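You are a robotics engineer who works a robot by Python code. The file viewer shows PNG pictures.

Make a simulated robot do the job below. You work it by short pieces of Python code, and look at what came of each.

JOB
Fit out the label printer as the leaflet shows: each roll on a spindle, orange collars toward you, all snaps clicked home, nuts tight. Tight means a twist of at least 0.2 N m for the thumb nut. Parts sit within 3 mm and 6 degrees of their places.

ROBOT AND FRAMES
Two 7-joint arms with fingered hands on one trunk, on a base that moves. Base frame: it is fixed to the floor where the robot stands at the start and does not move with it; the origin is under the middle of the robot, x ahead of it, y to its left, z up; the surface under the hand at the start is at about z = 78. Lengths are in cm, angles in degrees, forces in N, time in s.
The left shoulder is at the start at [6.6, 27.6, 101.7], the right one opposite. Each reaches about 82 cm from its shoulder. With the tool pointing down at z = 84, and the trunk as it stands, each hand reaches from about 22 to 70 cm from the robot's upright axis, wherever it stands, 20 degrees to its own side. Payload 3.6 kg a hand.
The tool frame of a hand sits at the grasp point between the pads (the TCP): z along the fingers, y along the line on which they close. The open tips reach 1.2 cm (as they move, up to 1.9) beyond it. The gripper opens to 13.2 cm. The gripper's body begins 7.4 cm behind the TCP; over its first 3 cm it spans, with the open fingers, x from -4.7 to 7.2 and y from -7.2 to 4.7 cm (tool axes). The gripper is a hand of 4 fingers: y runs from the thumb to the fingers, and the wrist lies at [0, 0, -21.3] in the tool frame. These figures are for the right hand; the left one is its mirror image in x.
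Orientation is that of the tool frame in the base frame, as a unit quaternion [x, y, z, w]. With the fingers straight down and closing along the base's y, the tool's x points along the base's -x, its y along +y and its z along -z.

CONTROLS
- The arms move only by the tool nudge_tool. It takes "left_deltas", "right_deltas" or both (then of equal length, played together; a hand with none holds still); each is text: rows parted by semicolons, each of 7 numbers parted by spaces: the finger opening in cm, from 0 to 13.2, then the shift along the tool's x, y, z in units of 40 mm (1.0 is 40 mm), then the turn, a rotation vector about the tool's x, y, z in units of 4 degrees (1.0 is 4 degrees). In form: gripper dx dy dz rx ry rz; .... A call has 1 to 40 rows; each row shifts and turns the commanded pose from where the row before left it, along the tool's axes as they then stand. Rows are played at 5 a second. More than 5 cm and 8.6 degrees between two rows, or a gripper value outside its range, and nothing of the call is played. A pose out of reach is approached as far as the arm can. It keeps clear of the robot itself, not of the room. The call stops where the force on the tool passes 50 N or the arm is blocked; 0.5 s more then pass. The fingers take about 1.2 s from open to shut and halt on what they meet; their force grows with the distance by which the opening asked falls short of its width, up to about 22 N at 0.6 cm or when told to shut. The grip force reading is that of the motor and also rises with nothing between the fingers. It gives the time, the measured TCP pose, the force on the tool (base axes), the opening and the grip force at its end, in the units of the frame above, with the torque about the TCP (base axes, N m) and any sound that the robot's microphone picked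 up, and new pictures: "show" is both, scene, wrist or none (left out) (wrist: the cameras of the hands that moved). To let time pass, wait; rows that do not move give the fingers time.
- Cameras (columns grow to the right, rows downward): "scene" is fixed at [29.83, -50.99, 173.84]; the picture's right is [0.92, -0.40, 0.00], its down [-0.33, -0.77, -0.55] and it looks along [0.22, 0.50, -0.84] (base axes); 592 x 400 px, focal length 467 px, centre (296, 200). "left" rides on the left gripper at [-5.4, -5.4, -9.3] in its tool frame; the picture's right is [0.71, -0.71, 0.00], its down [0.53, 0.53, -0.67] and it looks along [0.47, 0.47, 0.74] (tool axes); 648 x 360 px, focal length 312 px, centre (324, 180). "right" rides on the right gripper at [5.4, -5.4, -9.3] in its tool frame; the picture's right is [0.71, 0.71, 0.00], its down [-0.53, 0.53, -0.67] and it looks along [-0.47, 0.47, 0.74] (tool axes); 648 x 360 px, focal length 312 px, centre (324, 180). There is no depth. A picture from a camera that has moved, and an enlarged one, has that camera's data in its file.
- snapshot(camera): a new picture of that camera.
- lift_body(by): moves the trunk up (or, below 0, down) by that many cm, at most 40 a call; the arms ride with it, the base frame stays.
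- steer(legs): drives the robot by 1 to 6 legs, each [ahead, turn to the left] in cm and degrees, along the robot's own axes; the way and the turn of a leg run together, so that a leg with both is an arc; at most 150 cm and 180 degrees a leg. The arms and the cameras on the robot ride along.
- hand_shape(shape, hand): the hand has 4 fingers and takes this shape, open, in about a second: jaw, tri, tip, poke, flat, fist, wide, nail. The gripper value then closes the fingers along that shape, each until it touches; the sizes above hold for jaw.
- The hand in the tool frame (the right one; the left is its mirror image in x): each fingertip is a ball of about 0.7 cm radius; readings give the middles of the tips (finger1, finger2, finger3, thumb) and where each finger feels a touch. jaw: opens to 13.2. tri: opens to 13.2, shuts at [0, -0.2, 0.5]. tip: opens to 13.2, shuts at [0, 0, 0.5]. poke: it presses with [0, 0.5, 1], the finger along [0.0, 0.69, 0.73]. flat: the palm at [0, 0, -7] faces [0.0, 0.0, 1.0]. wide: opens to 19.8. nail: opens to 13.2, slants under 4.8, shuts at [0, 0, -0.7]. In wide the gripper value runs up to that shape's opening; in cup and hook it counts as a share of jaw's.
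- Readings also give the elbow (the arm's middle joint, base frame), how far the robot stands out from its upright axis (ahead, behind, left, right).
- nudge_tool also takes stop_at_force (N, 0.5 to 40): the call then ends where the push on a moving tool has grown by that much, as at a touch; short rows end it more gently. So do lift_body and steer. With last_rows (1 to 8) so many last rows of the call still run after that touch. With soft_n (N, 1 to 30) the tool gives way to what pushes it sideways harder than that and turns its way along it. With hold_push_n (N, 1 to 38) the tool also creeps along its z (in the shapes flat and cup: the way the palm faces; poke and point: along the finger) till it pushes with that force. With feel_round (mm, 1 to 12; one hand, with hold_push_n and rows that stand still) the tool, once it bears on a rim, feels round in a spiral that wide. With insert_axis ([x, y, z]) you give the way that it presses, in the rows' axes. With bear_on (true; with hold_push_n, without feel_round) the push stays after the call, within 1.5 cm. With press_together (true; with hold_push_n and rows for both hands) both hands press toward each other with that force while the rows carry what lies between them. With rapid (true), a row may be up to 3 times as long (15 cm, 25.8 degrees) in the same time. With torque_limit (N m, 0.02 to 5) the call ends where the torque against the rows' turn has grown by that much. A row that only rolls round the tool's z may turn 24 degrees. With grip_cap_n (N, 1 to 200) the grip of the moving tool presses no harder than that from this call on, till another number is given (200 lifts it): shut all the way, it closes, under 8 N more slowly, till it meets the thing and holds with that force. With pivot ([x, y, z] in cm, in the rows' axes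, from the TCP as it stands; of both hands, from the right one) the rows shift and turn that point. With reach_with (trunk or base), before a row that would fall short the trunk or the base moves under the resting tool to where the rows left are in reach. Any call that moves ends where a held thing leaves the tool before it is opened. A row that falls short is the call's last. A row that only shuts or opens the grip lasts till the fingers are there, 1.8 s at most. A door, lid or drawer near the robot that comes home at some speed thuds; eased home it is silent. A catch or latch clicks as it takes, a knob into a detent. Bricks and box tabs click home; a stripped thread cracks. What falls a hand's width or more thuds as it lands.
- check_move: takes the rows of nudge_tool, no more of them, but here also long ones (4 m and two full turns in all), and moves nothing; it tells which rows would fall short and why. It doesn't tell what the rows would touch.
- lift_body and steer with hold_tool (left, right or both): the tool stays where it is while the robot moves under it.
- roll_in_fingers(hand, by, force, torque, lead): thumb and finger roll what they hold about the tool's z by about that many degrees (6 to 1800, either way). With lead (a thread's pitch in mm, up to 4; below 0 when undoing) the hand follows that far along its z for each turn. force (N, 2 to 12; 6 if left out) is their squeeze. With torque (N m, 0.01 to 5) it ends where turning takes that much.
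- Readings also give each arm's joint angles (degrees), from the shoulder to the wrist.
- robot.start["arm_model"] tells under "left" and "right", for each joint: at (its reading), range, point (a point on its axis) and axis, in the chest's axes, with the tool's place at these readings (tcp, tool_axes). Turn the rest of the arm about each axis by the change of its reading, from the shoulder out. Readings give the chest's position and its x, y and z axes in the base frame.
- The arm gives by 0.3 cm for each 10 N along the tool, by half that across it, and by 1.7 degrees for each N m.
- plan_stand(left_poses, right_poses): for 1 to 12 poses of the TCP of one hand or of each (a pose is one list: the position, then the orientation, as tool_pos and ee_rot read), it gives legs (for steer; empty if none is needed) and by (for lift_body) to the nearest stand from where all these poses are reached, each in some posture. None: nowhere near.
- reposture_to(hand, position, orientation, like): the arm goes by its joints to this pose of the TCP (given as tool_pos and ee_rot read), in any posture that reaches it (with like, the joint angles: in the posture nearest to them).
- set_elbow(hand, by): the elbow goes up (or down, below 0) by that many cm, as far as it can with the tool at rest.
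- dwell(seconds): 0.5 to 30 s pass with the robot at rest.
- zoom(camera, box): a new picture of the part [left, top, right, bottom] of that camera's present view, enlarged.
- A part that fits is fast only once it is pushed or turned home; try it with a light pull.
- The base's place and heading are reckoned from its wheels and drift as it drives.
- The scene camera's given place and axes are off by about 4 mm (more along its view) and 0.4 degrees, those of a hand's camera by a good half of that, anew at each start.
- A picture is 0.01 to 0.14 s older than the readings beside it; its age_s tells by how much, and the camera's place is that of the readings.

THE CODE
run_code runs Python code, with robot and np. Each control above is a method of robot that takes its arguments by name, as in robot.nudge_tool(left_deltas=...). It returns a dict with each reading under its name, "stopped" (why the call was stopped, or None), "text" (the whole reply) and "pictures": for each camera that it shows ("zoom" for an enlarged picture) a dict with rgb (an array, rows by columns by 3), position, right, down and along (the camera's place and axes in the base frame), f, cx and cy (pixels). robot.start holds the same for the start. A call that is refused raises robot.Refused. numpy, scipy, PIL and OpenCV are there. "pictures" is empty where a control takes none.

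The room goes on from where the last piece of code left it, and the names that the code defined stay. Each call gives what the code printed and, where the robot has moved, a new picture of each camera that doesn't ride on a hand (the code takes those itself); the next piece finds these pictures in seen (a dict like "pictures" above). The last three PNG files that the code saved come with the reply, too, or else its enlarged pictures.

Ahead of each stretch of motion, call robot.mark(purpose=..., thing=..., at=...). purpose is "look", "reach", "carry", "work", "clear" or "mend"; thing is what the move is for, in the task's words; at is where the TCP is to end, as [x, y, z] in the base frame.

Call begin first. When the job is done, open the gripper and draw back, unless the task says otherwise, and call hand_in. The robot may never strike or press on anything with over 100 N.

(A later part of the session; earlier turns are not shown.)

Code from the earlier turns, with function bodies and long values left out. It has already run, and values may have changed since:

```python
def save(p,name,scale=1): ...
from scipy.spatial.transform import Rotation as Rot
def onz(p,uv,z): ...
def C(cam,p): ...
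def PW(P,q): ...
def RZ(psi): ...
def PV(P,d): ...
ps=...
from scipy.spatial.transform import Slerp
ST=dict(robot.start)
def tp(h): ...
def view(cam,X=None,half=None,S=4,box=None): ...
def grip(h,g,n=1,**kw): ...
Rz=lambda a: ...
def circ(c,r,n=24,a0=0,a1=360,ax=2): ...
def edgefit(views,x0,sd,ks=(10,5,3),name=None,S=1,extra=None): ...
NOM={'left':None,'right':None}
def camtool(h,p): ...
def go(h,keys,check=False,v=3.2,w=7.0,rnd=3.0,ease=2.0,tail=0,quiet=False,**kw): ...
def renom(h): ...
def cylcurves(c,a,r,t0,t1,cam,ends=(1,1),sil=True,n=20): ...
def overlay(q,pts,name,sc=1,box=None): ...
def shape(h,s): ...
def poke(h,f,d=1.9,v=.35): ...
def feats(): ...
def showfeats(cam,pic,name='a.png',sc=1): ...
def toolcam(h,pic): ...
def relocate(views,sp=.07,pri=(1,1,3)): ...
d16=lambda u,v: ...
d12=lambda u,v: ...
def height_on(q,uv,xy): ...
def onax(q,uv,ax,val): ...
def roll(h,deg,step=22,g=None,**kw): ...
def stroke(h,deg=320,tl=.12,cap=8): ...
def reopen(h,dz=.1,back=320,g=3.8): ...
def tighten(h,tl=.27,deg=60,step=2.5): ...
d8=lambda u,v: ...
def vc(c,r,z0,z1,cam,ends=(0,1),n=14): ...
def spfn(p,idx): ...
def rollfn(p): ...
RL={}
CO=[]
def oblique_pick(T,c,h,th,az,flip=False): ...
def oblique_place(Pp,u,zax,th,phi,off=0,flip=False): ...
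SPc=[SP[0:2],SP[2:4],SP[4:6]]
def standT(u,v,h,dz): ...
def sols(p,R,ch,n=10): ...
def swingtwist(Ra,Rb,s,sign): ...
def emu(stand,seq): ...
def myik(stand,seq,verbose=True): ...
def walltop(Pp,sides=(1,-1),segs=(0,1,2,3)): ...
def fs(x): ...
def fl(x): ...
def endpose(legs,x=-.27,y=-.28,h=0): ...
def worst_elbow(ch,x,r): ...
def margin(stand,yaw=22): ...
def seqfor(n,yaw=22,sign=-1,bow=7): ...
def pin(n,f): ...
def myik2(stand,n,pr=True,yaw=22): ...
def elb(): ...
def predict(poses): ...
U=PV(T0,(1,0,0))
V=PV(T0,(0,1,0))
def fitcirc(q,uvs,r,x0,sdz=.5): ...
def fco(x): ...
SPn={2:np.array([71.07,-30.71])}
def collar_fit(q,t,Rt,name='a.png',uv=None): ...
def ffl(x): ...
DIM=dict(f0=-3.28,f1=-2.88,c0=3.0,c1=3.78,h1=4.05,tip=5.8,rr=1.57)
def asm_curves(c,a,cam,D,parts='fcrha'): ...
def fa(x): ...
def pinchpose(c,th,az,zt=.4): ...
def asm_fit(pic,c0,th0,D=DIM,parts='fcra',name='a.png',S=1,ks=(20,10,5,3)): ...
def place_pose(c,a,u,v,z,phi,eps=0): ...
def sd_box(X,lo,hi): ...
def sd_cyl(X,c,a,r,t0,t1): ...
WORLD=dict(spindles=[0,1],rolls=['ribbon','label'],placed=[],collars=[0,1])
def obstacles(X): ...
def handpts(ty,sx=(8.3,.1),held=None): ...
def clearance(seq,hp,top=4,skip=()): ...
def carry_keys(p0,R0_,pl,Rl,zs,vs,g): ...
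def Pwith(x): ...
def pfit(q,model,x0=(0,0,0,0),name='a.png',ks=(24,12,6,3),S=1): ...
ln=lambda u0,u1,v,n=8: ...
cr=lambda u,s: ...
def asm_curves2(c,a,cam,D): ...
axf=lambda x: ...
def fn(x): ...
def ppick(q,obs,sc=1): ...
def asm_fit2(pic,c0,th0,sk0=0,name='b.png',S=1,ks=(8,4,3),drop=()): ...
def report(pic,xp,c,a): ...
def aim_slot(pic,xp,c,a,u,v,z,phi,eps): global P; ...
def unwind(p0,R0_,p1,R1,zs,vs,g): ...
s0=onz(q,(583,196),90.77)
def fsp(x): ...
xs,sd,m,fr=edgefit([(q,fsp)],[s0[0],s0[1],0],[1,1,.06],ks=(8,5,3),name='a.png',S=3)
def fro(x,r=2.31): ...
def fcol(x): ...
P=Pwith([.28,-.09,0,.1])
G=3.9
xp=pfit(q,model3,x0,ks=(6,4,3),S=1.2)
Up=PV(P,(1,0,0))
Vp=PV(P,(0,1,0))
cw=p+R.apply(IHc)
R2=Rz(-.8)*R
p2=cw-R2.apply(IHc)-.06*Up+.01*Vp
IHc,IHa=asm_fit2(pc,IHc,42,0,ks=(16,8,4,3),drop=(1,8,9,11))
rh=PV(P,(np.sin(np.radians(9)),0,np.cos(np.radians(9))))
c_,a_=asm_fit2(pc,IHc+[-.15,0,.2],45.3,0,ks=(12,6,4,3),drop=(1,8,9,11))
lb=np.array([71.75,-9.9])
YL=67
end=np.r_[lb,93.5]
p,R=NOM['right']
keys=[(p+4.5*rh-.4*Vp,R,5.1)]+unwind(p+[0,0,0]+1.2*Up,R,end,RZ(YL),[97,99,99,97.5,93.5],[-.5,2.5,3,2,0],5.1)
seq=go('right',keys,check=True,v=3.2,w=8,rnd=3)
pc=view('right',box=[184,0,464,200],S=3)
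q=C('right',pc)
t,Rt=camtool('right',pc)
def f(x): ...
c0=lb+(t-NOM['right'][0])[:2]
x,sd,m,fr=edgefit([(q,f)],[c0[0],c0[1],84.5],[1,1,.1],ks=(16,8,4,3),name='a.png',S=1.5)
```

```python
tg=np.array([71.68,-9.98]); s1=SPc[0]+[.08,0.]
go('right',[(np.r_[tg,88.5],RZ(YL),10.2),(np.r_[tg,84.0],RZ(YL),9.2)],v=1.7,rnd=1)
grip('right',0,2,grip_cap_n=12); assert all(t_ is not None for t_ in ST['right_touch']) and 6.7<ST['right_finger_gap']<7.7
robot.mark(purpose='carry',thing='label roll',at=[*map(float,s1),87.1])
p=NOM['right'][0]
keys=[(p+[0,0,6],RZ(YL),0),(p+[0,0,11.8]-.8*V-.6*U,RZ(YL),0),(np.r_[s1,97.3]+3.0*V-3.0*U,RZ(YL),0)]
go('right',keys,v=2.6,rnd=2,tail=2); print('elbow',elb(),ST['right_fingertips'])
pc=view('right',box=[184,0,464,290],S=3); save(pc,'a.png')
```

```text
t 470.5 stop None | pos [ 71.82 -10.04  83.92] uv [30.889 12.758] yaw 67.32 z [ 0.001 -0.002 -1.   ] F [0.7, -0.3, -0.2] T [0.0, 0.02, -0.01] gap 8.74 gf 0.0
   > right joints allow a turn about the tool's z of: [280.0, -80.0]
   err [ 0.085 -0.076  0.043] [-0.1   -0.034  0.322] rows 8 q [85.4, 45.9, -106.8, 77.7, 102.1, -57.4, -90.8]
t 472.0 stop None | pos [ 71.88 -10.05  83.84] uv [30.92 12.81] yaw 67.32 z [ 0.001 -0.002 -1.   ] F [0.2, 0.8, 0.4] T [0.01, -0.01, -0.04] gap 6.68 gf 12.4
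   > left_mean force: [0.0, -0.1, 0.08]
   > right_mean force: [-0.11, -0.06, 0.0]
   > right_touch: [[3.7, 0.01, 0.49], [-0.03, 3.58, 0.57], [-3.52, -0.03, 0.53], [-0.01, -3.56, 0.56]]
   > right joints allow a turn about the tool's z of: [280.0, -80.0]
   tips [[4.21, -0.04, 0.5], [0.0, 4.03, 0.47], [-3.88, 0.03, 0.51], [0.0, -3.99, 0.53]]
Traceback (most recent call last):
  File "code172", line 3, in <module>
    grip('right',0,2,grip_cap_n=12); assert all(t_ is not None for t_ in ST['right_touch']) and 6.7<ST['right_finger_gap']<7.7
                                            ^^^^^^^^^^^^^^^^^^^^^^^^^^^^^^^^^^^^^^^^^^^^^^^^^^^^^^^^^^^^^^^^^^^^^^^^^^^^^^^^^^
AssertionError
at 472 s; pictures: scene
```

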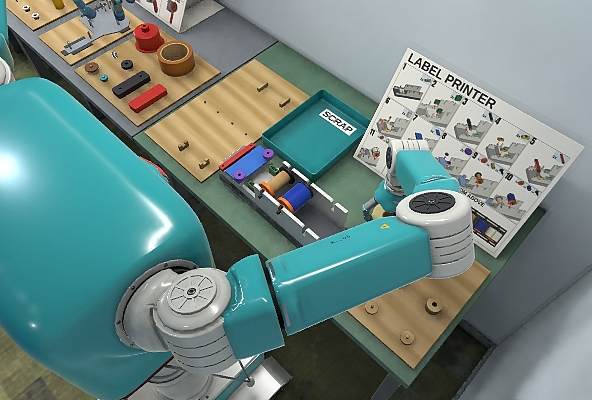

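```python
robot.mark(purpose='carry',thing='label roll',at=[*map(float,s1),87.1])
p=NOM['right'][0]
keys=[(p+[0,0,6],RZ(YL),0),(p+[0,0,11.8]-.8*V-.6*U,RZ(YL),0),(np.r_[s1,97.3]+3.0*V-3.0*U,RZ(YL),0)]
go('right',keys,v=2.6,rnd=2,tail=2); print('elbow',elb(),ST['right_fingertips'])
pc=view('right',box=[184,0,464,290],S=3); save(pc,'a.png')
```

```text
t 474.3 stop None | pos [65.89 -9.88 97.2 ] uv [28.625  7.274] yaw 66.84 z [-0.001 -0.003 -1.   ] F [0.1, 0.2, -1.4] T [0.01, 0.04, -0.01] gap 6.67 gf 11.8
   > left_mean force: [-0.35, -0.35, 0.05]
   > right_mean force: [-0.15, -0.1, -1.66]
   > right_touch: [[3.68, -0.02, 0.47], [0.08, 3.58, 0.49], [-3.52, 0.01, 0.49], [-0.04, -3.53, 0.45]]
   > right joints allow a turn about the tool's z of: [270.0, -90.0]
   err [ 0.024  0.021 -0.087] [-0.072 -0.044 -0.202] rows 11 q [101.3, 57.7, -104.9, 100.3, 105.9, -66.2, -78.8]
elbow [ 49.6 -10.6 129.4] [[4.21, -0.04, 0.5], [0.0, 4.03, 0.47], [-3.88, 0.03, 0.51], [0.0, -3.99, 0.53]]
at 474 s; pictures: scene, a.png
```

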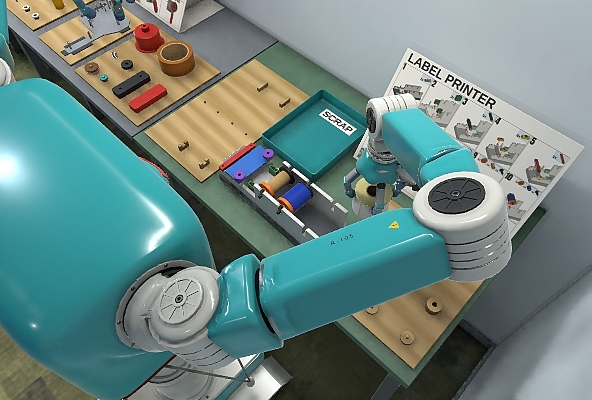

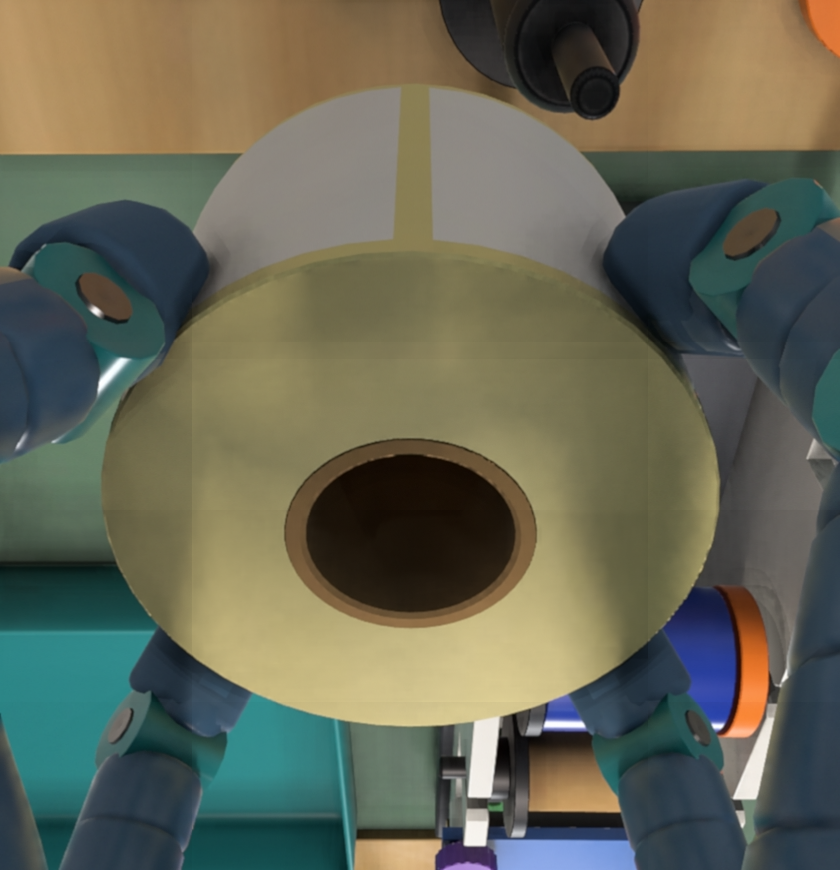

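```python
q=C('right',pc); cam=q['position']; t,Rt=camtool('right',pc); print('tool',t,'NOM',NOM['right'][0],'read',tp('right')[0])
t0,res=fitcirc(q,[(411,439),(411,628),(285,533),(536,533)],1.57,t+[0,0,.5]); print(t0,res)
def fro(x):
    top=x[:3]; a=np.array([x[3],x[4],1.]); a/=np.linalg.norm(a)
    cs=cylcurves(top,a,x[5],-5.5,0,cam,(1,0),sil=False,n=16); cs[0]=cs[0][7:-7]
    return cs+cylcurves(top,a,1.57,-5.5,0,cam,(0,1),sil=False,n=16)+[cylcurves(top,a,x[5],-5.5,-.03,cam,(0,1),sil=False,n=30)[0][k] for k in(slice(0,5),slice(10,19),slice(42,51),slice(56,60))]
xc,sd,m,fr=edgefit([(q,fro)],[*t0,0,0,3.76],[.5,.5,.3,.05,.05,.02],ks=(8,4,3),name='b.png',S=1.2); print(xc,sd,m,fr,'top in tool',Rt.inv().apply(xc[:3]-t),'tilt deg',np.degrees(xc[3:5]))
ps=view('right',box=[330,0,410,50],S=6); qs=C('right',ps); ps['rgb']=qs['rgb']=(255*(ps['rgb']/255.)**.5).astype(np.uint8)
s0=onz(q,(595,95),90.77); print(s0,onz(q,(572,47),87.7))
def fsp(x):
    c=x[:2]; return [circ([*c,90.77+x[2]],.25,24),circ([*c,87.7+x[2]],1.0,30,130,250),circ([*c,87.7+x[2]],1.0,12,0,60)]
xs,sd,m,fr=edgefit([(qs,fsp)],[s0[0],s0[1],0],[1,1,.05],ks=(8,5,3),name='a.png',S=2); print(xs,sd,m,fr)
```

```text
tool [65.879 -9.765 97.226] NOM [65.868 -9.837 97.274] read [65.89 -9.88 97.2 ]
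[65.747 -9.719 97.859] [ 0.01  0.01 -0.01 -0.01  0.01]
[65.766 -9.752 97.883  0.002 -0.004  3.776] [0.005 0.012 0.015 0.002 0.001 0.008] 0.18209344175704584 0.935064935064935 top in tool [ 0.032  0.107 -0.658] tilt deg [ 0.1   -0.215]
Traceback (most recent call last):
  File "code174", line 8, in <module>
    ps=view('right',box=[330,0,410,50],S=6); qs=C('right',ps); ps['rgb']=qs['rgb']=(255*(ps['rgb']/255.)**.5).astype(np.uint8)
  File "code13", line 8, in view
    return mosaic(cam,box,W,H,S)
  File "code2", line 14, in mosaic
    p=zoom(cam,[x,y,x+w,y+h])
  File "code2", line 4, in zoom
    return robot.zoom(camera=cam,box=list(box))['pictures']['zoom']
           ~~~~~~~~~~^^^^^^^^^^^^^^^^^^^^^^^^^^
Refused: -10 is not a number from 0 to 360
at 474 s; pictures: b.png
```

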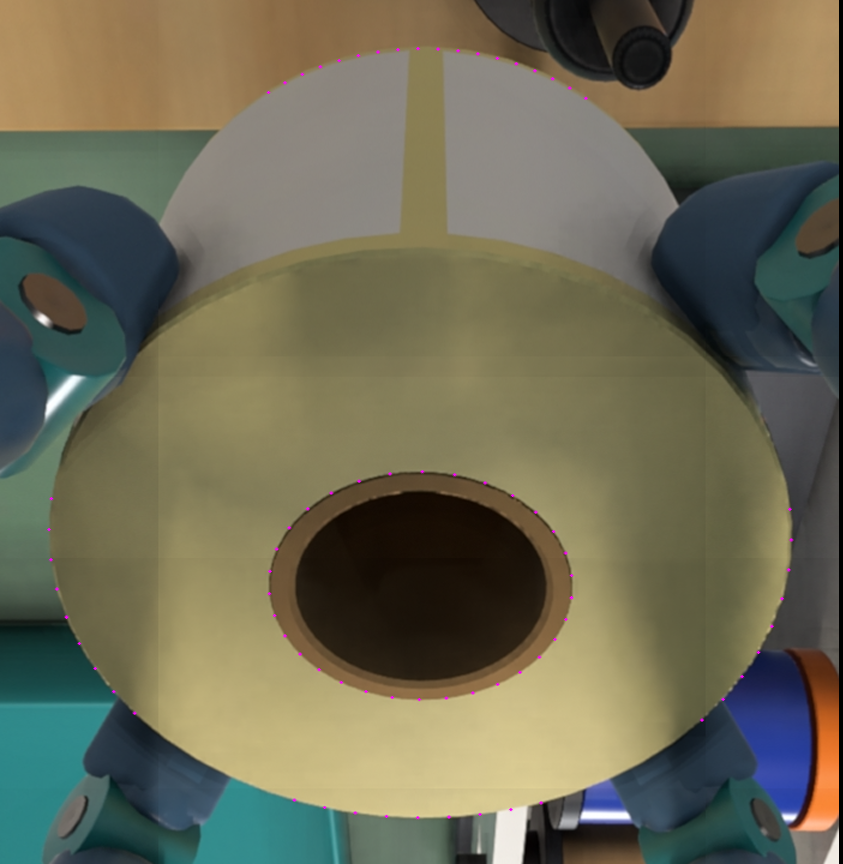

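```python
ps=view('right',box=[315,0,430,62],S=6); ps['rgb']=(255*(ps['rgb']/255.)**.5).astype(np.uint8); qs=C('right',ps)
s0=onz(q,(595,95),90.77); print(s0,onz(q,(572,47),87.7))
def fsp(x):
    c=x[:2]; return [circ([*c,90.77+x[2]],.27,24),circ([*c,87.7+x[2]],1.0,30,180,340),circ([*c,87.7+x[2]],1.0,14,0,90)]
xs,sd,m,fr=edgefit([(qs,fsp)],[s0[0],s0[1],0],[1,1,.05],ks=(6,4,3),name='a.png',S=2.5); print(xs,sd,m,fr)
```

```text
[ 64.223 -13.749  90.77 ] [ 64.188 -13.69   87.7  ]
[ 64.228 -13.756   0.191] [0.014 0.01  0.05 ] 0.4888126692730622 0.8088235294117647
at 474 s; pictures: a.png
```

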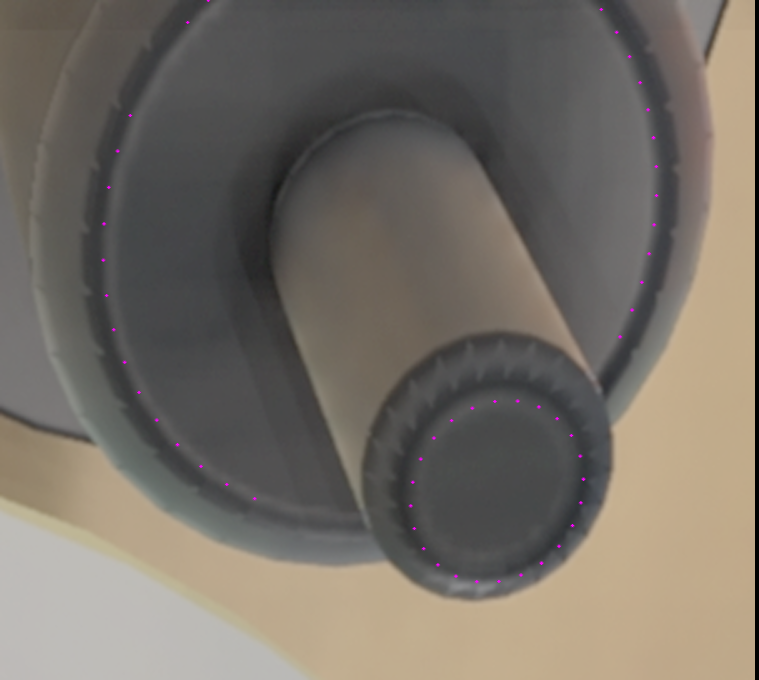

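```python
tg=NOM['right'][0][:2]+np.array([-1.55,-3.99]); s1=np.array([64.21,-13.78]); SPn[0]=s1; print(tg)
go('right',[(np.r_[tg,96.7],RZ(YL),0),(np.r_[tg,93.4],RZ(YL),0)],v=1.7,rnd=.8,quiet=True)
r=go('right',[(np.r_[tg,86.7],RZ(YL),0)],v=.6,ease=1,stop_at_force=4.5); print('elbow',elb(),ST['right_fingertips'])
pc=view('right',box=[184,0,464,290],S=2); save(pc,'a.png',1.4)
```

```text
[ 64.318 -13.827]
t 479.7 stop stopped in row 13 (right hand): the force on the tool changed by as much as was asked; the commanded pose now lies on the row's line, as far along as the tool got | pos [ 64.41 -14.    87.06] uv [31.946  4.423] yaw 66.74 z [ 0.  0. -1.] F [0.2, -0.1, 0.3] T [-0.01, 0.01, 0.01] gap 6.66 gf 12.4
   > right_touch: [[3.71, 0.01, 0.48], [0.03, 3.57, 0.47], [-3.52, 0.01, 0.54], [-0.03, -3.65, 0.4]]
   > right joints allow a turn about the tool's z of: [260.0, -90.0]
   > stopped in row 13 (right hand): the force on the tool changed by as much as was asked; the commanded pose now lies on the row's line, as far along as the tool got
   err [ 0.073 -0.087  0.394] [-0.023  0.036 -0.23 ] rows 13 q [91.6, 58.2, -110.9, 104.0, 94.4, -54.8, -74.8]
elbow [ 51.5 -10.4 124.8] [[4.21, -0.04, 0.5], [0.0, 4.03, 0.47], [-3.88, 0.03, 0.51], [0.0, -3.99, 0.53]]
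at 480 s; pictures: scene, a.png
```

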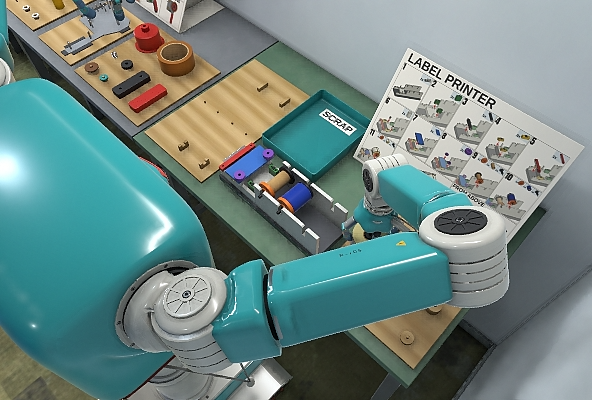

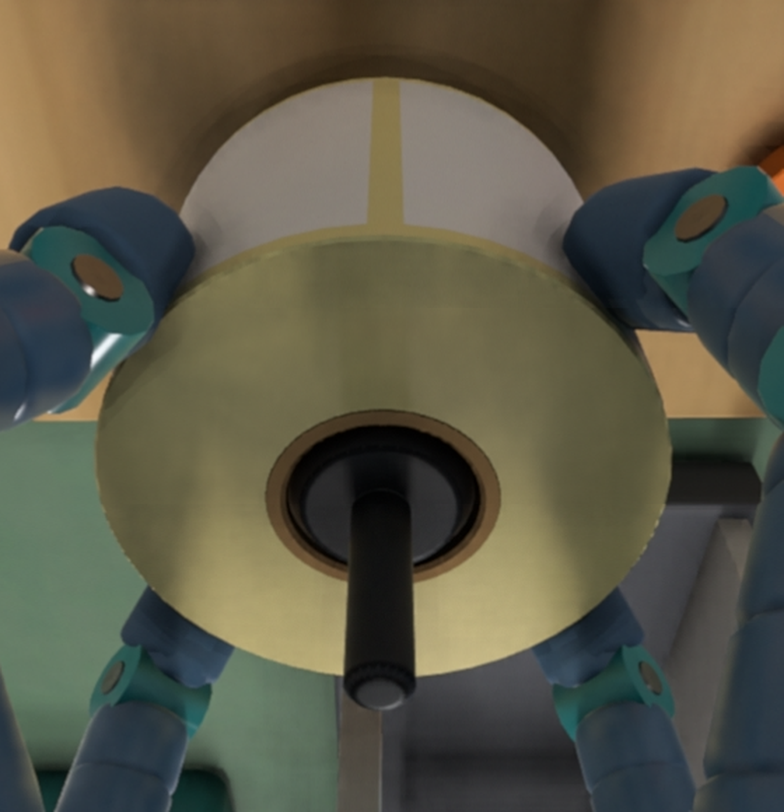

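```python
c1=CO[0][:2]+[.15,-.05]
robot.mark(purpose='reach',thing='orange collar',at=[*map(float,c1),80.7])
grip('right',8.6,grip_cap_n=200)
p=NOM['right'][0]
keys=[(p+[0,0,5.5],RZ(YL),8.2),(np.r_[(c1+s1)/2,93.5],RZ(YL),7.0),(np.r_[c1,90.5],RZ(YL),6.2),(np.r_[c1,85.5],RZ(YL),6.2)]
seq=go('right',keys,check=True,v=2.8,rnd=2)
def jawpts(g):
    a=handpts(g/2+.68,(g/2+.68,.45)); return a
def d_label(seq):
    return [round(float((np.minimum(sd_cyl(s_[0]+s_[1].apply(jawpts(s_[2])[0]),np.r_[s1,0],np.array([0,0,1.]),3.77,82,87.6),sd_cyl(s_[0]+s_[1].apply(jawpts(s_[2])[0]),np.r_[s1,0],np.array([0,0,1.]),.4,82,90.8))-jawpts(s_[2])[1]).min()),2) for s_ in seq]
dl=d_label(seq+[(np.r_[c1,80.7],RZ(YL),6.0)]); print(dl); assert min(dl[1:])>.3
go('right',keys,v=2.8,rnd=2); print('elbow',elb())
pc=view('right',box=[224,20,424,200],S=3)
q=C('right',pc); t,Rt=camtool('right',pc)
x,sd,m,fr=edgefit([(q,fcol)],[c1[0]+t[0]-NOM['right'][0][0],c1[1]+t[1]-NOM['right'][0][1],80.45],[1,1,.15],ks=(16,8,4,3),name='a.png',S=2); print(x,sd,m,fr)
print('tool by picture',t,'NOM',NOM['right'][0],'read',tp('right')[0]); print(NOM['right'][0]+(x[:3]-t),x[:3]-t)
```

```text
t 480.9 stop None | pos [ 64.35 -13.72  86.98] uv [31.664  4.466] yaw 66.74 z [-0.002 -0.001 -1.   ] F [0.5, -0.7, -0.2] T [0.04, 0.0, 0.01] gap 8.49 gf 0.1
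   > left_mean force: [0.16, -0.11, 0.26]
   > right_mean force: [0.31, -0.04, 0.73]
   > right joints allow a turn about the tool's z of: [260.0, -90.0]
   tips [[4.94, -0.03, 0.53], [-0.03, 4.9, 0.53], [-4.84, 0.0, 0.47], [0.09, -5.0, 0.41]]
10 rows: every row is in reach
[0.25, 1.25, 3.48, 2.64, 2.84, 3.4, 3.01, 2.27, 1.92, 1.86, 1.74]
t 483.2 stop None | pos [ 55.8  -17.23  85.38] uv [31.894 -4.773] yaw 67.16 z [-0.001  0.002 -1.   ] F [-0.5, -0.8, -0.1] T [-0.03, 0.0, -0.04] gap 6.08 gf 0.1
   > right joints allow a turn about the tool's z of: [230.0, -120.0]
   err [ 0.006  0.038 -0.035] [0.045 0.037 0.17 ] rows 10 q [89.1, 63.5, -113.6, 123.7, 77.8, -53.3, -56.1]
elbow [ 53.8 -12.5 124.5]
[ 56.003 -17.116  80.445] [0.005 0.016 0.028] 0.5456351488605753 0.8666666666666667
tool by picture [ 55.885 -17.079  85.55 ] NOM [ 55.84  -17.17   85.479] read [ 55.8  -17.23  85.38]
[ 55.958 -17.206  80.374] [ 0.118 -0.036 -5.105]
at 483 s; pictures: scene, a.png
```

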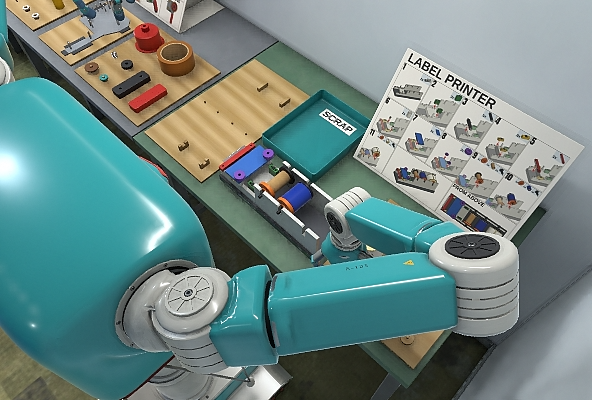

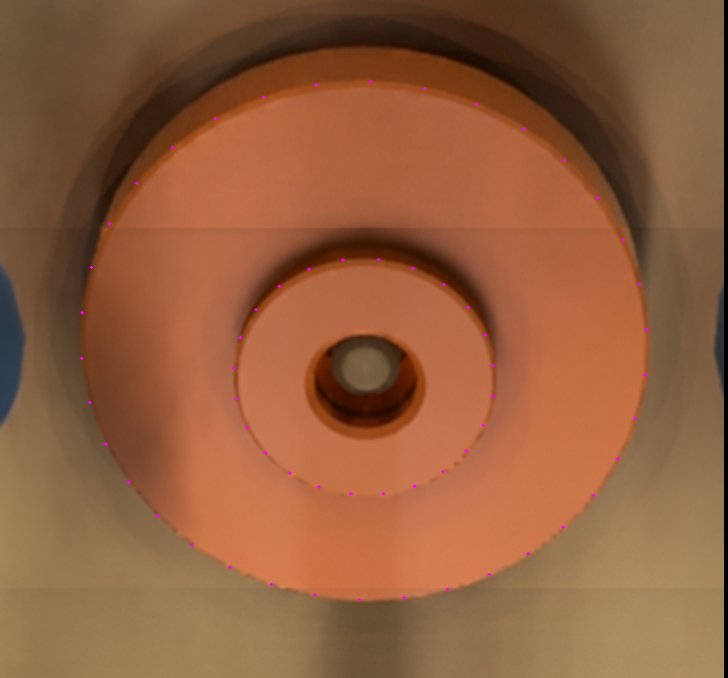

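```python
tg=NOM['right'][0]+np.array([.17,-.06,-4.81])
go('right',[(np.r_[tg[:2],83.5],RZ(YL),6.0),(tg,RZ(YL),5.7)],v=2.0,rnd=1)
grip('right',0,2,grip_cap_n=14); print(ST['right_touch'])
assert all(t_ is not None for t_ in ST['right_touch']) and ST['right_finger_gap']>3.8
robot.mark(purpose='carry',thing='orange collar',at=[*map(float,s1),88.8])
p=NOM['right'][0]
keys=[(p+[0,0,4],RZ(YL),0),(p+[0,0,10.5]+.6*V-.5*U,RZ(YL),0),(np.r_[s1,93.0]-2.9*U-1.7*V,RZ(YL),0)]
go('right',keys,v=2.4,rnd=1.5); print('elbow',elb(),ST['right_fingertips'])
pc=view('right',box=[234,30,414,240],S=4); save(pc,'a.png')
vd=RZ(YL).apply([-.707,.707,0])
q=C('right',pc); t,Rt=camtool('right',pc); print('tool',t,'NOM',NOM['right'][0],'read',tp('right')[0])
xc,sd,m,fr=collar_fit(q,t,Rt,'b.png'); print(xc,sd,m,fr,'in tool',Rt.inv().apply(xc[:3]-t),'tilt',np.degrees(xc[3:5]))
```

```text
t 484.6 stop None | pos [ 56.06 -17.08  80.58] uv [31.847 -4.477] yaw 67.16 z [ 0.  0. -1.] F [-1.0, 0.6, -0.1] T [0.01, 0.01, 0.01] gap 5.72 gf 0.0
   > right joints allow a turn about the tool's z of: [240.0, -130.0]
   err [-0.016  0.12  -0.052] [0.007 0.027 0.212] rows 5 q [82.8, 59.2, -114.5, 118.4, 72.0, -50.2, -54.3]
t 485.9 stop None | pos [ 56.05 -17.13  80.58] uv [31.89  -4.504] yaw 67.16 z [ 0.  0. -1.] F [-0.1, -0.2, 0.3] T [0.02, 0.0, 0.0] gap 3.99 gf 14.0
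   > left_mean force: [0.08, 0.1, 0.06]
   > right_mean force: [-0.09, -0.04, 0.13]
   > right_touch: [[2.42, 0.0, 0.53], [0.0, 2.39, 0.49], [-2.31, -0.05, 0.44], [-0.04, -2.16, 0.5]]
   > right joints allow a turn about the tool's z of: [240.0, -130.0]
   tips [[2.67, -0.01, 0.43], [-0.04, 2.87, 0.49], [-2.82, -0.02, 0.49], [0.01, -2.65, 0.46]]
[[2.42, 0.0, 0.53], [0.0, 2.39, 0.49], [-2.31, -0.05, 0.44], [-0.04, -2.16, 0.5]]
t 488.3 stop None | pos [ 61.52 -11.71  92.97] uv [28.777  2.539] yaw 66.84 z [-0.001  0.002 -1.   ] F [-0.2, 1.1, -0.2] T [-0.05, -0.01, 0.01] gap 3.99 gf 13.7
   > right_touch: [[2.4, -0.03, 0.48], [0.05, 2.42, 0.52], [-2.24, -0.05, 0.45], [-0.01, -2.19, 0.55]]
   > right joints allow a turn about the tool's z of: [260.0, -100.0]
   err [-0.032  0.024  0.04 ] [ 0.033  0.072 -0.185] rows 10 q [96.9, 59.7, -106.6, 111.0, 96.9, -60.9, -69.1]
elbow [ 51.1 -11.1 128.2] [[2.67, -0.01, 0.43], [-0.04, 2.87, 0.49], [-2.82, -0.02, 0.49], [0.01, -2.65, 0.46]]
tool [ 61.522 -11.684  93.11 ] NOM [ 61.543 -11.714  93.012] read [ 61.52 -11.71  92.97]
[ 61.35  -11.65   92.995   0.001   0.004   1.066] [0.004 0.008 0.013 0.005 0.003 0.005] 0.28868933882701864 0.7727272727272727 in tool [0.037 0.171 0.115] tilt [0.056 0.23 ]
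at 488 s; pictures: scene, a.png, b.png
```

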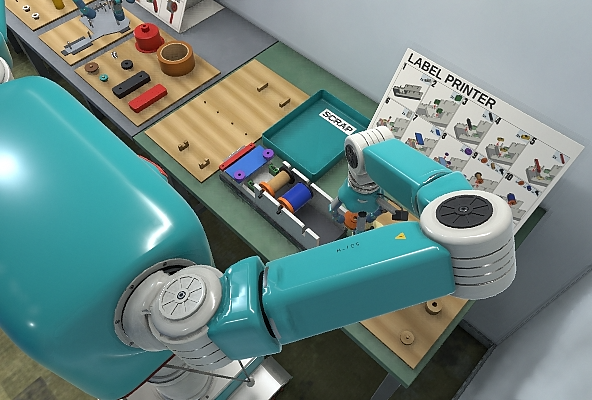

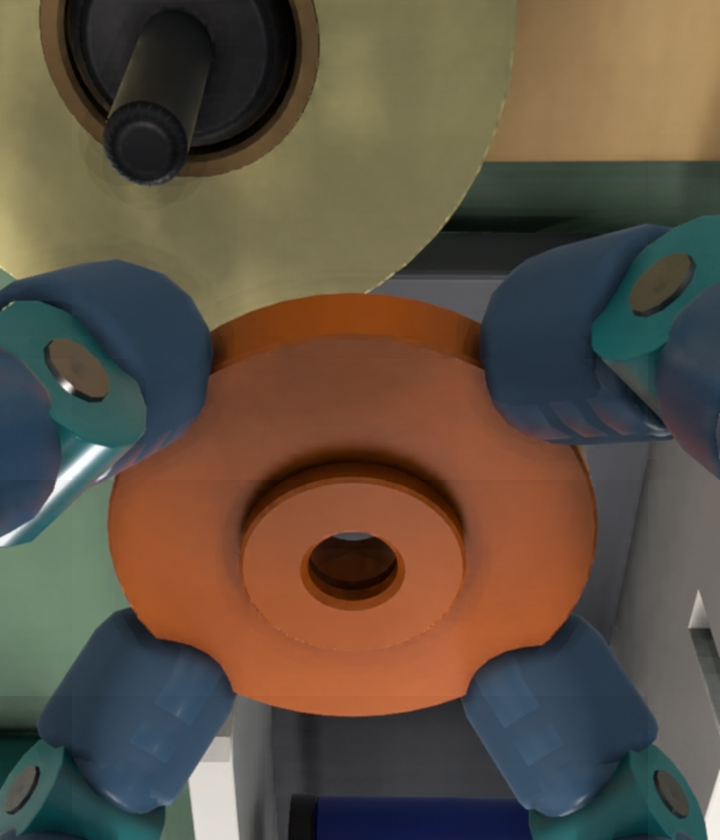

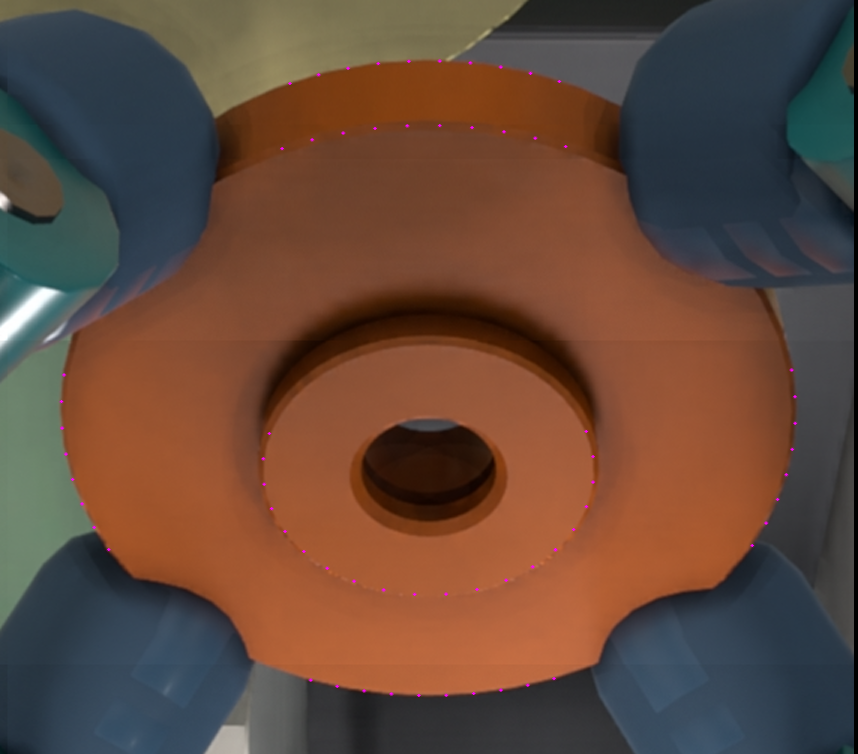

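```python
dzp=(t[2]-tp('right')[0][2])/2
tip=onz(q,(145,147),90.77+dzp); d=tip[:2]-xc[:2]; d2=s1-(xc[:2]+(tp('right')[0][:2]-t[:2])/2); print('tip',tip,'delta',d,'by stored place',d2)
d=.8*d+.2*d2; assert np.linalg.norm(d-d2)<.35
tg=NOM['right'][0][:2]+d
go('right',[(np.r_[tg-.2*d,92.9],RZ(YL),0),(np.r_[tg,92.3],RZ(YL),0)],v=1.6,rnd=.5,quiet=True)
r=go('right',[(np.r_[tg,88.2],RZ(YL),0)],v=.5,ease=1,stop_at_force=7); print('elbow',elb(),ST['right_fingertips'])
pc=view('right',box=[234,40,414,240],S=4); save(pc,'a.png')
```

```text
tip [ 64.325 -13.89   90.84 ] delta [ 2.975 -2.24 ] by stored place [ 2.861 -2.117]
t 492.2 stop stopped in row 10 (right hand): the force on the tool changed by as much as was asked; the commanded pose now lies on the row's line, as far along as the tool got | pos [ 64.54 -13.83  88.83] uv [31.834  4.605] yaw 67.25 z [ 0.003 -0.005 -1.   ] F [-1.4, -0.8, 3.4] T [-0.02, 0.12, -0.01] gap 4.01 gf 14.0
   > right_touch: [[2.35, -0.07, 0.57], [0.07, 2.48, 0.73], [-2.31, 0.0, 0.53], [0.0, -2.27, 0.61]]
   > right joints allow a turn about the tool's z of: [260.0, -90.0]
   > heard: snap
   > stopped in row 10 (right hand): the force on the tool changed by as much as was asked; the commanded pose now lies on the row's line, as far along as the tool got
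   err [-0.009  0.133  0.671] [-0.273 -0.153  0.144] rows 10 q [90.7, 59.6, -107.2, 104.7, 94.0, -58.4, -75.4]
elbow [ 52.2 -10.8 125.2] [[2.67, -0.01, 0.43], [-0.04, 2.87, 0.49], [-2.82, -0.02, 0.49], [0.01, -2.65, 0.46]]
at 492 s; pictures: scene, a.png
```

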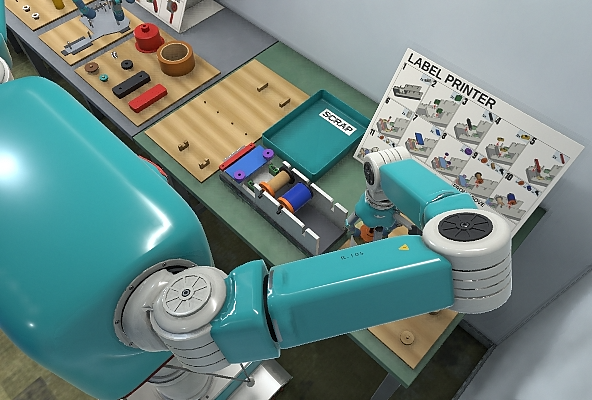

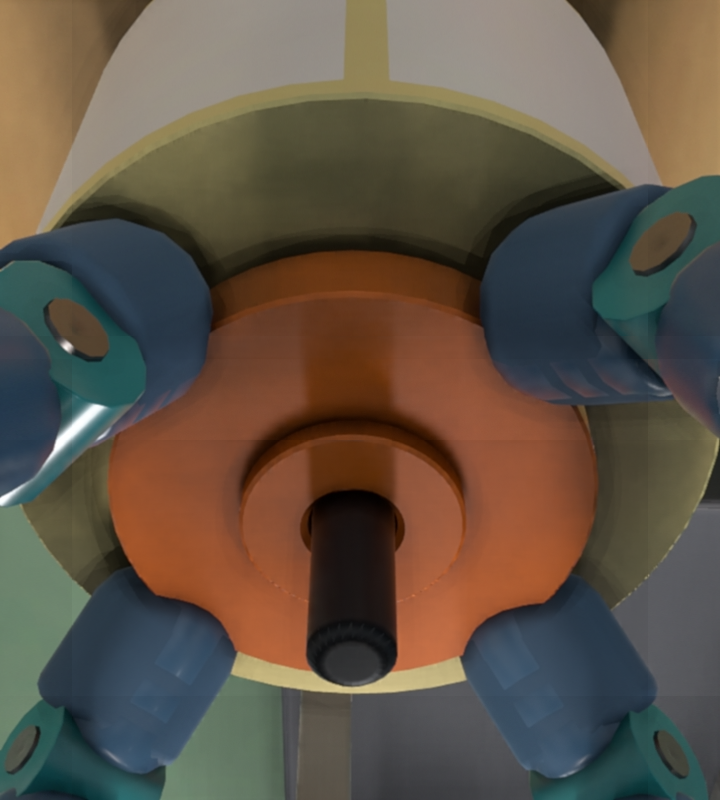

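```python
WORLD.update(spindles=[],rolls=[],collars=[],placed=['core','ribbon']); s1=np.array([64.28,-13.82]); SPn[0]=s1
def place_pose(c,a,u,v,z,phi,eps=0):
    th=np.degrees(np.arctan2(-a[0],-a[2])); _,R=oblique_place(P,u,z,th,phi)
    e=np.radians(eps); want=-PV(P,(0,1,0))*np.cos(e)+np.array([0,0,1.])*np.sin(e)
    have=R.apply(a); ax=np.cross(have,want); R=Rot.from_rotvec(ax/(np.linalg.norm(ax)+1e-12)*np.arcsin(np.linalg.norm(ax)))*R
    return PW(P,(u,v,z))-R.apply(c),R
for az in(20,28):
    print('pick az',az,end=''); clearance([pinchpose(np.r_[s1,84.95],40,az,.45)],handpts(5.5,(9.5,-.8)),5)
th=40; a=np.array([-np.sin(np.radians(th)),0,-np.cos(np.radians(th))]); c=np.array([0,0,.5])-.15*a
for phi in(15,22,30,40):
    print('phi',phi); pl=place_pose(c,a,P['s3'],0,86.05,phi,6); predict([place_pose(c,a,P['s3'],-.9,92.5,phi,6),pl])
    clearance([place_pose(c,a,P['s3'],0,z,phi,6) for z in(91,90,89,88,87,86.05)],handpts(4.1,(7.6,.4),(c,a,3.77)),5); clearance([pl],handpts(4.7,(9.5,-.8)),3)
```

```text
pick az 20  clearances [((0.13, 0), ('table', '+x')), ((1.21, 0), ('peg0', '+x')), ((1.69, 0), ('wall+1', '+y')), ((3.31, 0), ('wall-1', '+y')), ((4.06, 0), ('socket1', 'thumb'))]
pick az 28  clearances [((0.13, 0), ('table', '+x')), ((2.34, 0), ('peg0', '+x')), ((2.43, 0), ('wall+1', '+y')), ((3.15, 0), ('wall-1', '+y')), ((3.68, 0), ('peg1', '+x'))]
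phi 15
    [ 107.   39. -132.  142.   15.  -73. -107.] e 0.00 elbow [ 40.5  -7.  130.1] worst 54.0
    [  97.   34. -135.  133.    8.  -74. -106.] e 0.02 elbow [ 39.6  -5.6 124. ] worst 53.6
  clearances [((0.01, 5), ('wall-1', '-x')), ((0.05, 5), ('placed ribbon', 'thumb')), ((0.14, 5), ('base', '-x')), ((0.29, 1), ('wall-1', 'held')), ((0.65, 5), ('wall+1', 'held'))]
  clearances [((-0.26, 0), ('placed ribbon', 'thumb')), ((1.02, 0), ('wall-1', '+y')), ((1.54, 0), ('wall-1', 'thumb'))]
phi 22
    [ 104.   43. -133.  143.    7.  -72. -104.] e 0.00 elbow [ 43.   -7.4 129. ] worst 55.6
    [  94.   38. -135.  133.    0.  -72. -102.] e 0.02 elbow [ 42.2  -6.1 123. ] worst 55.0
  clearances [((-0.02, 0), ('wall-1', '-x')), ((0.29, 5), ('wall-1', 'held')), ((0.36, 5), ('base', '-x')), ((0.61, 5), ('placed ribbon', 'thumb')), ((0.65, 5), ('wall+1', 'held'))]
  clearances [((0.26, 0), ('placed ribbon', 'thumb')), ((1.01, 0), ('wall-1', '+y')), ((1.56, 0), ('wall-1', 'palm'))]
phi 30
    [ 100.   47. -133.  143.   -2.  -70.  -99.] e 0.01 elbow [ 46.   -8.1 127.5] worst 57.1
    [  90.   42. -134.  133.   -9.  -70.  -97.] e 0.02 elbow [ 45.1  -6.9 121.7] worst 56.3
  clearances [((-0.06, 0), ('wall-1', '-x')), ((0.29, 1), ('wall-1', 'held')), ((0.65, 5), ('wall+1', 'held')), ((0.71, 5), ('base', '-x')), ((1.08, 5), ('wall-1', '+y'))]
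  clearances [((0.8, 0), ('placed ribbon', 'thumb')), ((1.14, 0), ('wall-1', '+y')), ((1.2, 0), ('wall-1', 'palm'))]
phi 40
    [  94.   53. -132.  142.  -14.  -68.  -94.] e 0.01 elbow [ 49.4  -9.4 125.3] worst 58.7
    [  85.   47. -132.  132.  -20.  -67.  -91.] e 0.02 elbow [ 48.4  -8.4 119.8] worst 57.6
  clearances [((-0.12, 0), ('wall-1', '-x')), ((0.29, 1), ('wall-1', 'held')), ((0.65, 5), ('wall+1', 'held')), ((0.74, 5), ('wall-1', 'palm')), ((1.0, 5), ('wall+1', '+x'))]
  clearances [((0.74, 0), ('wall-1', 'palm')), ((1.37, 0), ('wall-1', '+y')), ((1.54, 0), ('placed ribbon', 'thumb'))]
at 492 s; pictures: none, as the robot has not moved
```

```python
pp,Rp=pinchpose(np.r_[s1,85.0],42,28,.5)
robot.mark(purpose='reach',thing='spindle with label roll',at=pp.tolist())
grip('right',5.4,grip_cap_n=200); go('right',[(NOM['right'][0]+[0,0,.5],RZ(YL),7.0)],v=.6,ease=1,quiet=True); shape('right','tip'); renom('right')
p,R=NOM['right']; mid=Slerp([0,1],Rot.concatenate([R,Rp]))(.7)
keys=[(pp+[0,0,2.0],mid,10.6),(pp+[0,0,.1],Rp,9.6)]
seq=go('right',keys,check=True,v=1.6,w=6,rnd=1); clearance(seq[:-2],handpts(6.2,(9.65,-.9)),4); predict([k[:2] for k in keys])
go('right',keys,v=1.6,w=6,rnd=1); print('elbow',elb(),ST['right_fingertips'])
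pc=view('right',box=[154,10,494,340],S=3); save(pc,'a.png')
def lab_curves(c,a,cam,D,roll=True,off=0):
    cs=cylcurves(c,a,D['rc'],D['c0'],D['c1'],cam,(0,0),n=6)+cylcurves(c,a,D['rc'],D['c0'],D['c1'],cam,(0,1),sil=False,n=12)
    cs+=cylcurves(c,a,D['ra'],4.4,5.55,cam,(0,0),n=8)+cylcurves(c,a,.3,4.4,D['tip'],cam,(0,1),sil=False,n=4)
    if roll: cs+=cylcurves(c,a,3.77,-2.65+off,2.85+off,cam,(1,0),sil=False,n=14)+cylcurves(c,a,3.77,.8,2.6,cam,(0,0),n=5)
    return cs
tq=toolcam('right',pc); a0=axf([0,0,0,42,0]); overlay(tq,np.vstack(lab_curves(np.array([0,0,.5])-.1*a0,a0,tq['position'],DIM,off=-.2)),'b.png')
```

```text
t 493.7 stop None | pos [ 64.36 -13.89  88.95] uv [31.826  4.415] yaw 67.25 z [ 0.002 -0.003 -1.   ] F [-1.0, -0.7, 2.2] T [0.0, 0.05, -0.01] gap 5.61 gf 0.1
   > left_mean force: [-0.11, 0.21, 0.14]
   > right_mean force: [-0.15, -0.28, 2.51]
   > right_touch: [[3.67, -0.39, 1.38], [0.0, 3.74, 1.34], -, -]
   > right joints allow a turn about the tool's z of: [260.0, -90.0]
   tips [[3.71, -0.01, 0.41], [0.0, 3.77, 0.49], [-3.65, -0.01, 0.47], [0.06, -3.44, 0.54]]
tip 13.21 [[9.34, -0.07, -0.66], [-0.01, 7.31, 0.6], [-9.07, 0.01, -0.61], [0.02, -7.24, 0.56]]
10 rows: every row is in reach
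  clearances [((1.58, 7), ('table', '+x')), ((2.7, 7), ('wall+1', '+y')), ((2.93, 7), ('peg0', '+x')), ((3.01, 7), ('wall-1', '+y'))]
    [  77.   74. -104.  123.   45.  -37.  -34.] e 0.00 elbow [ 58.8 -17.1 122.2] worst 60.5
    [ 58.  75. -92. 124.  15. -36. -14.] e 0.01 elbow [ 60.8 -20.2 117. ] worst 61.2
t 498.0 stop None | pos [ 64.07 -14.34  85.42] uv [32.143  3.984] yaw 49.62 z [ 0.428  0.511 -0.745] F [0.2, 0.7, 0.1] T [0.04, 0.03, 0.02] gap 9.44 gf 0.0
   > right joints allow a turn about the tool's z of: [300.0, -220.0]
   err [ 0.007 -0.126  0.07 ] [-0.004  0.354  0.003] rows 10 q [57.2, 75.3, -91.0, 124.6, 16.9, -36.0, -15.8]
elbow [ 61.1 -20.5 116.9] [[9.15, -0.02, -0.61], [0.0, 5.48, 0.46], [-9.18, 0.1, -0.55], [0.01, -5.32, 0.53]]
at 498 s; pictures: scene, a.png, b.png
```

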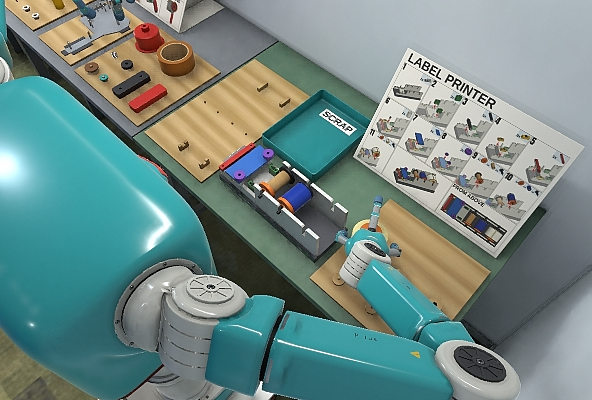

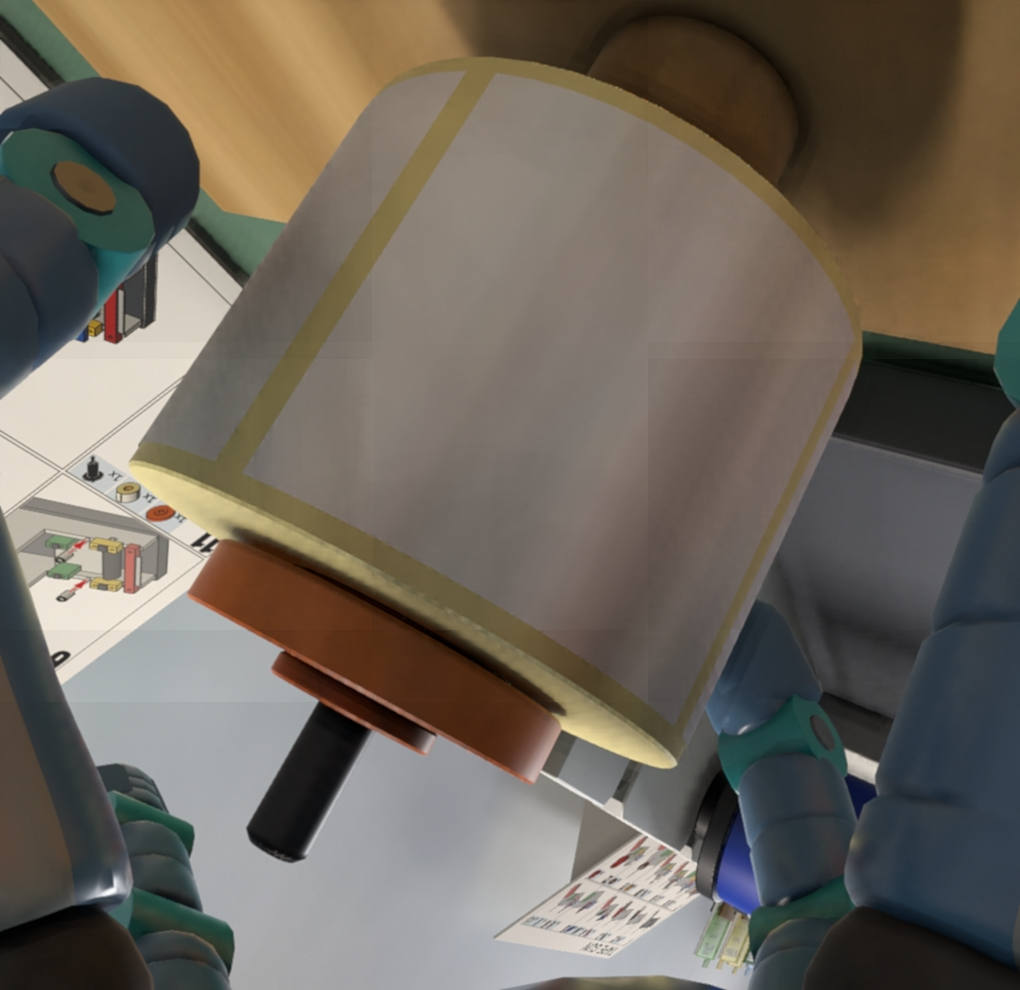

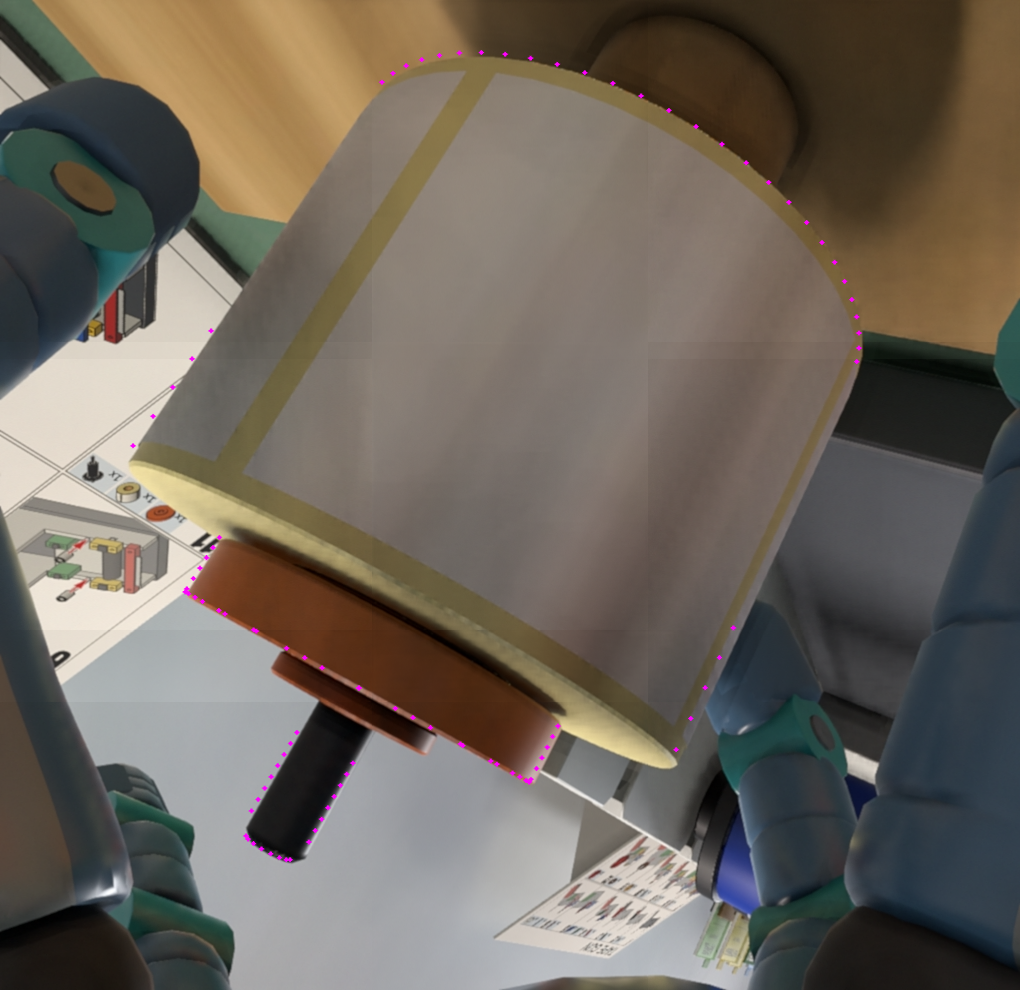

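```python
def lab_fit(pic,c0,th0,sk0=0,off=0,name='b.png',ks=(8,4,3),drop=()):
    tq=toolcam('right',pic); camt=tq['position']
    fn=lambda x:[c for i,c in enumerate(lab_curves(x[:3],axf(x),camt,DIM,off=x[5])) if i not in drop]
    x,sd,m,fr=edgefit([(tq,fn)],[*c0,th0,sk0,off],[.4,.4,.4,10,3,.15],ks=ks,name=name,S=1); a=axf(x); a/=np.linalg.norm(a); print('in hand',x.round(3),sd.round(3),round(m,2),round(fr,2)); return x[:3],a
IHc,IHa=lab_fit(pc,np.array([0,0,.5])-.1*a0,42,0,-.2)
dd=np.array([0,0,.5])-IHc; print('pinch axial %.2f lateral %.2f'%(dd@IHa,dd@np.cross(IHa,[0,1,0])))
assert abs(dd@IHa)<.35 and abs(dd@np.cross(IHa,[0,1,0]))<.35
G=6.4; r=grip('right',G,4,grip_cap_n=15)
```

```text
in hand [ 0.09   0.03   0.536 42.31   0.186 -0.184] [0.012 0.008 0.009 0.123 0.101 0.016] 0.66 0.77
pinch axial 0.09 lateral -0.04
t 499.7 stop None | pos [ 64.04 -14.32  85.42] uv [32.114  3.963] yaw 49.73 z [ 0.425  0.513 -0.746] F [-1.1, 0.5, 0.2] T [0.0, -0.04, 0.01] gap 6.86 gf 14.3
   > left_mean force: [0.12, 0.12, 0.11]
   > right_mean force: [-0.34, 0.27, 0.01]
   > right_touch: [-, [0.13, 3.38, 0.43], -, [-0.15, -4.1, 0.55]]
   > right joints allow a turn about the tool's z of: [300.0, -220.0]
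   tips [[8.41, -0.01, -0.09], [-0.03, 3.76, 0.56], [-8.45, 0.08, -0.02], [0.02, -4.41, 0.5]]
at 500 s; pictures: scene, b.png
```

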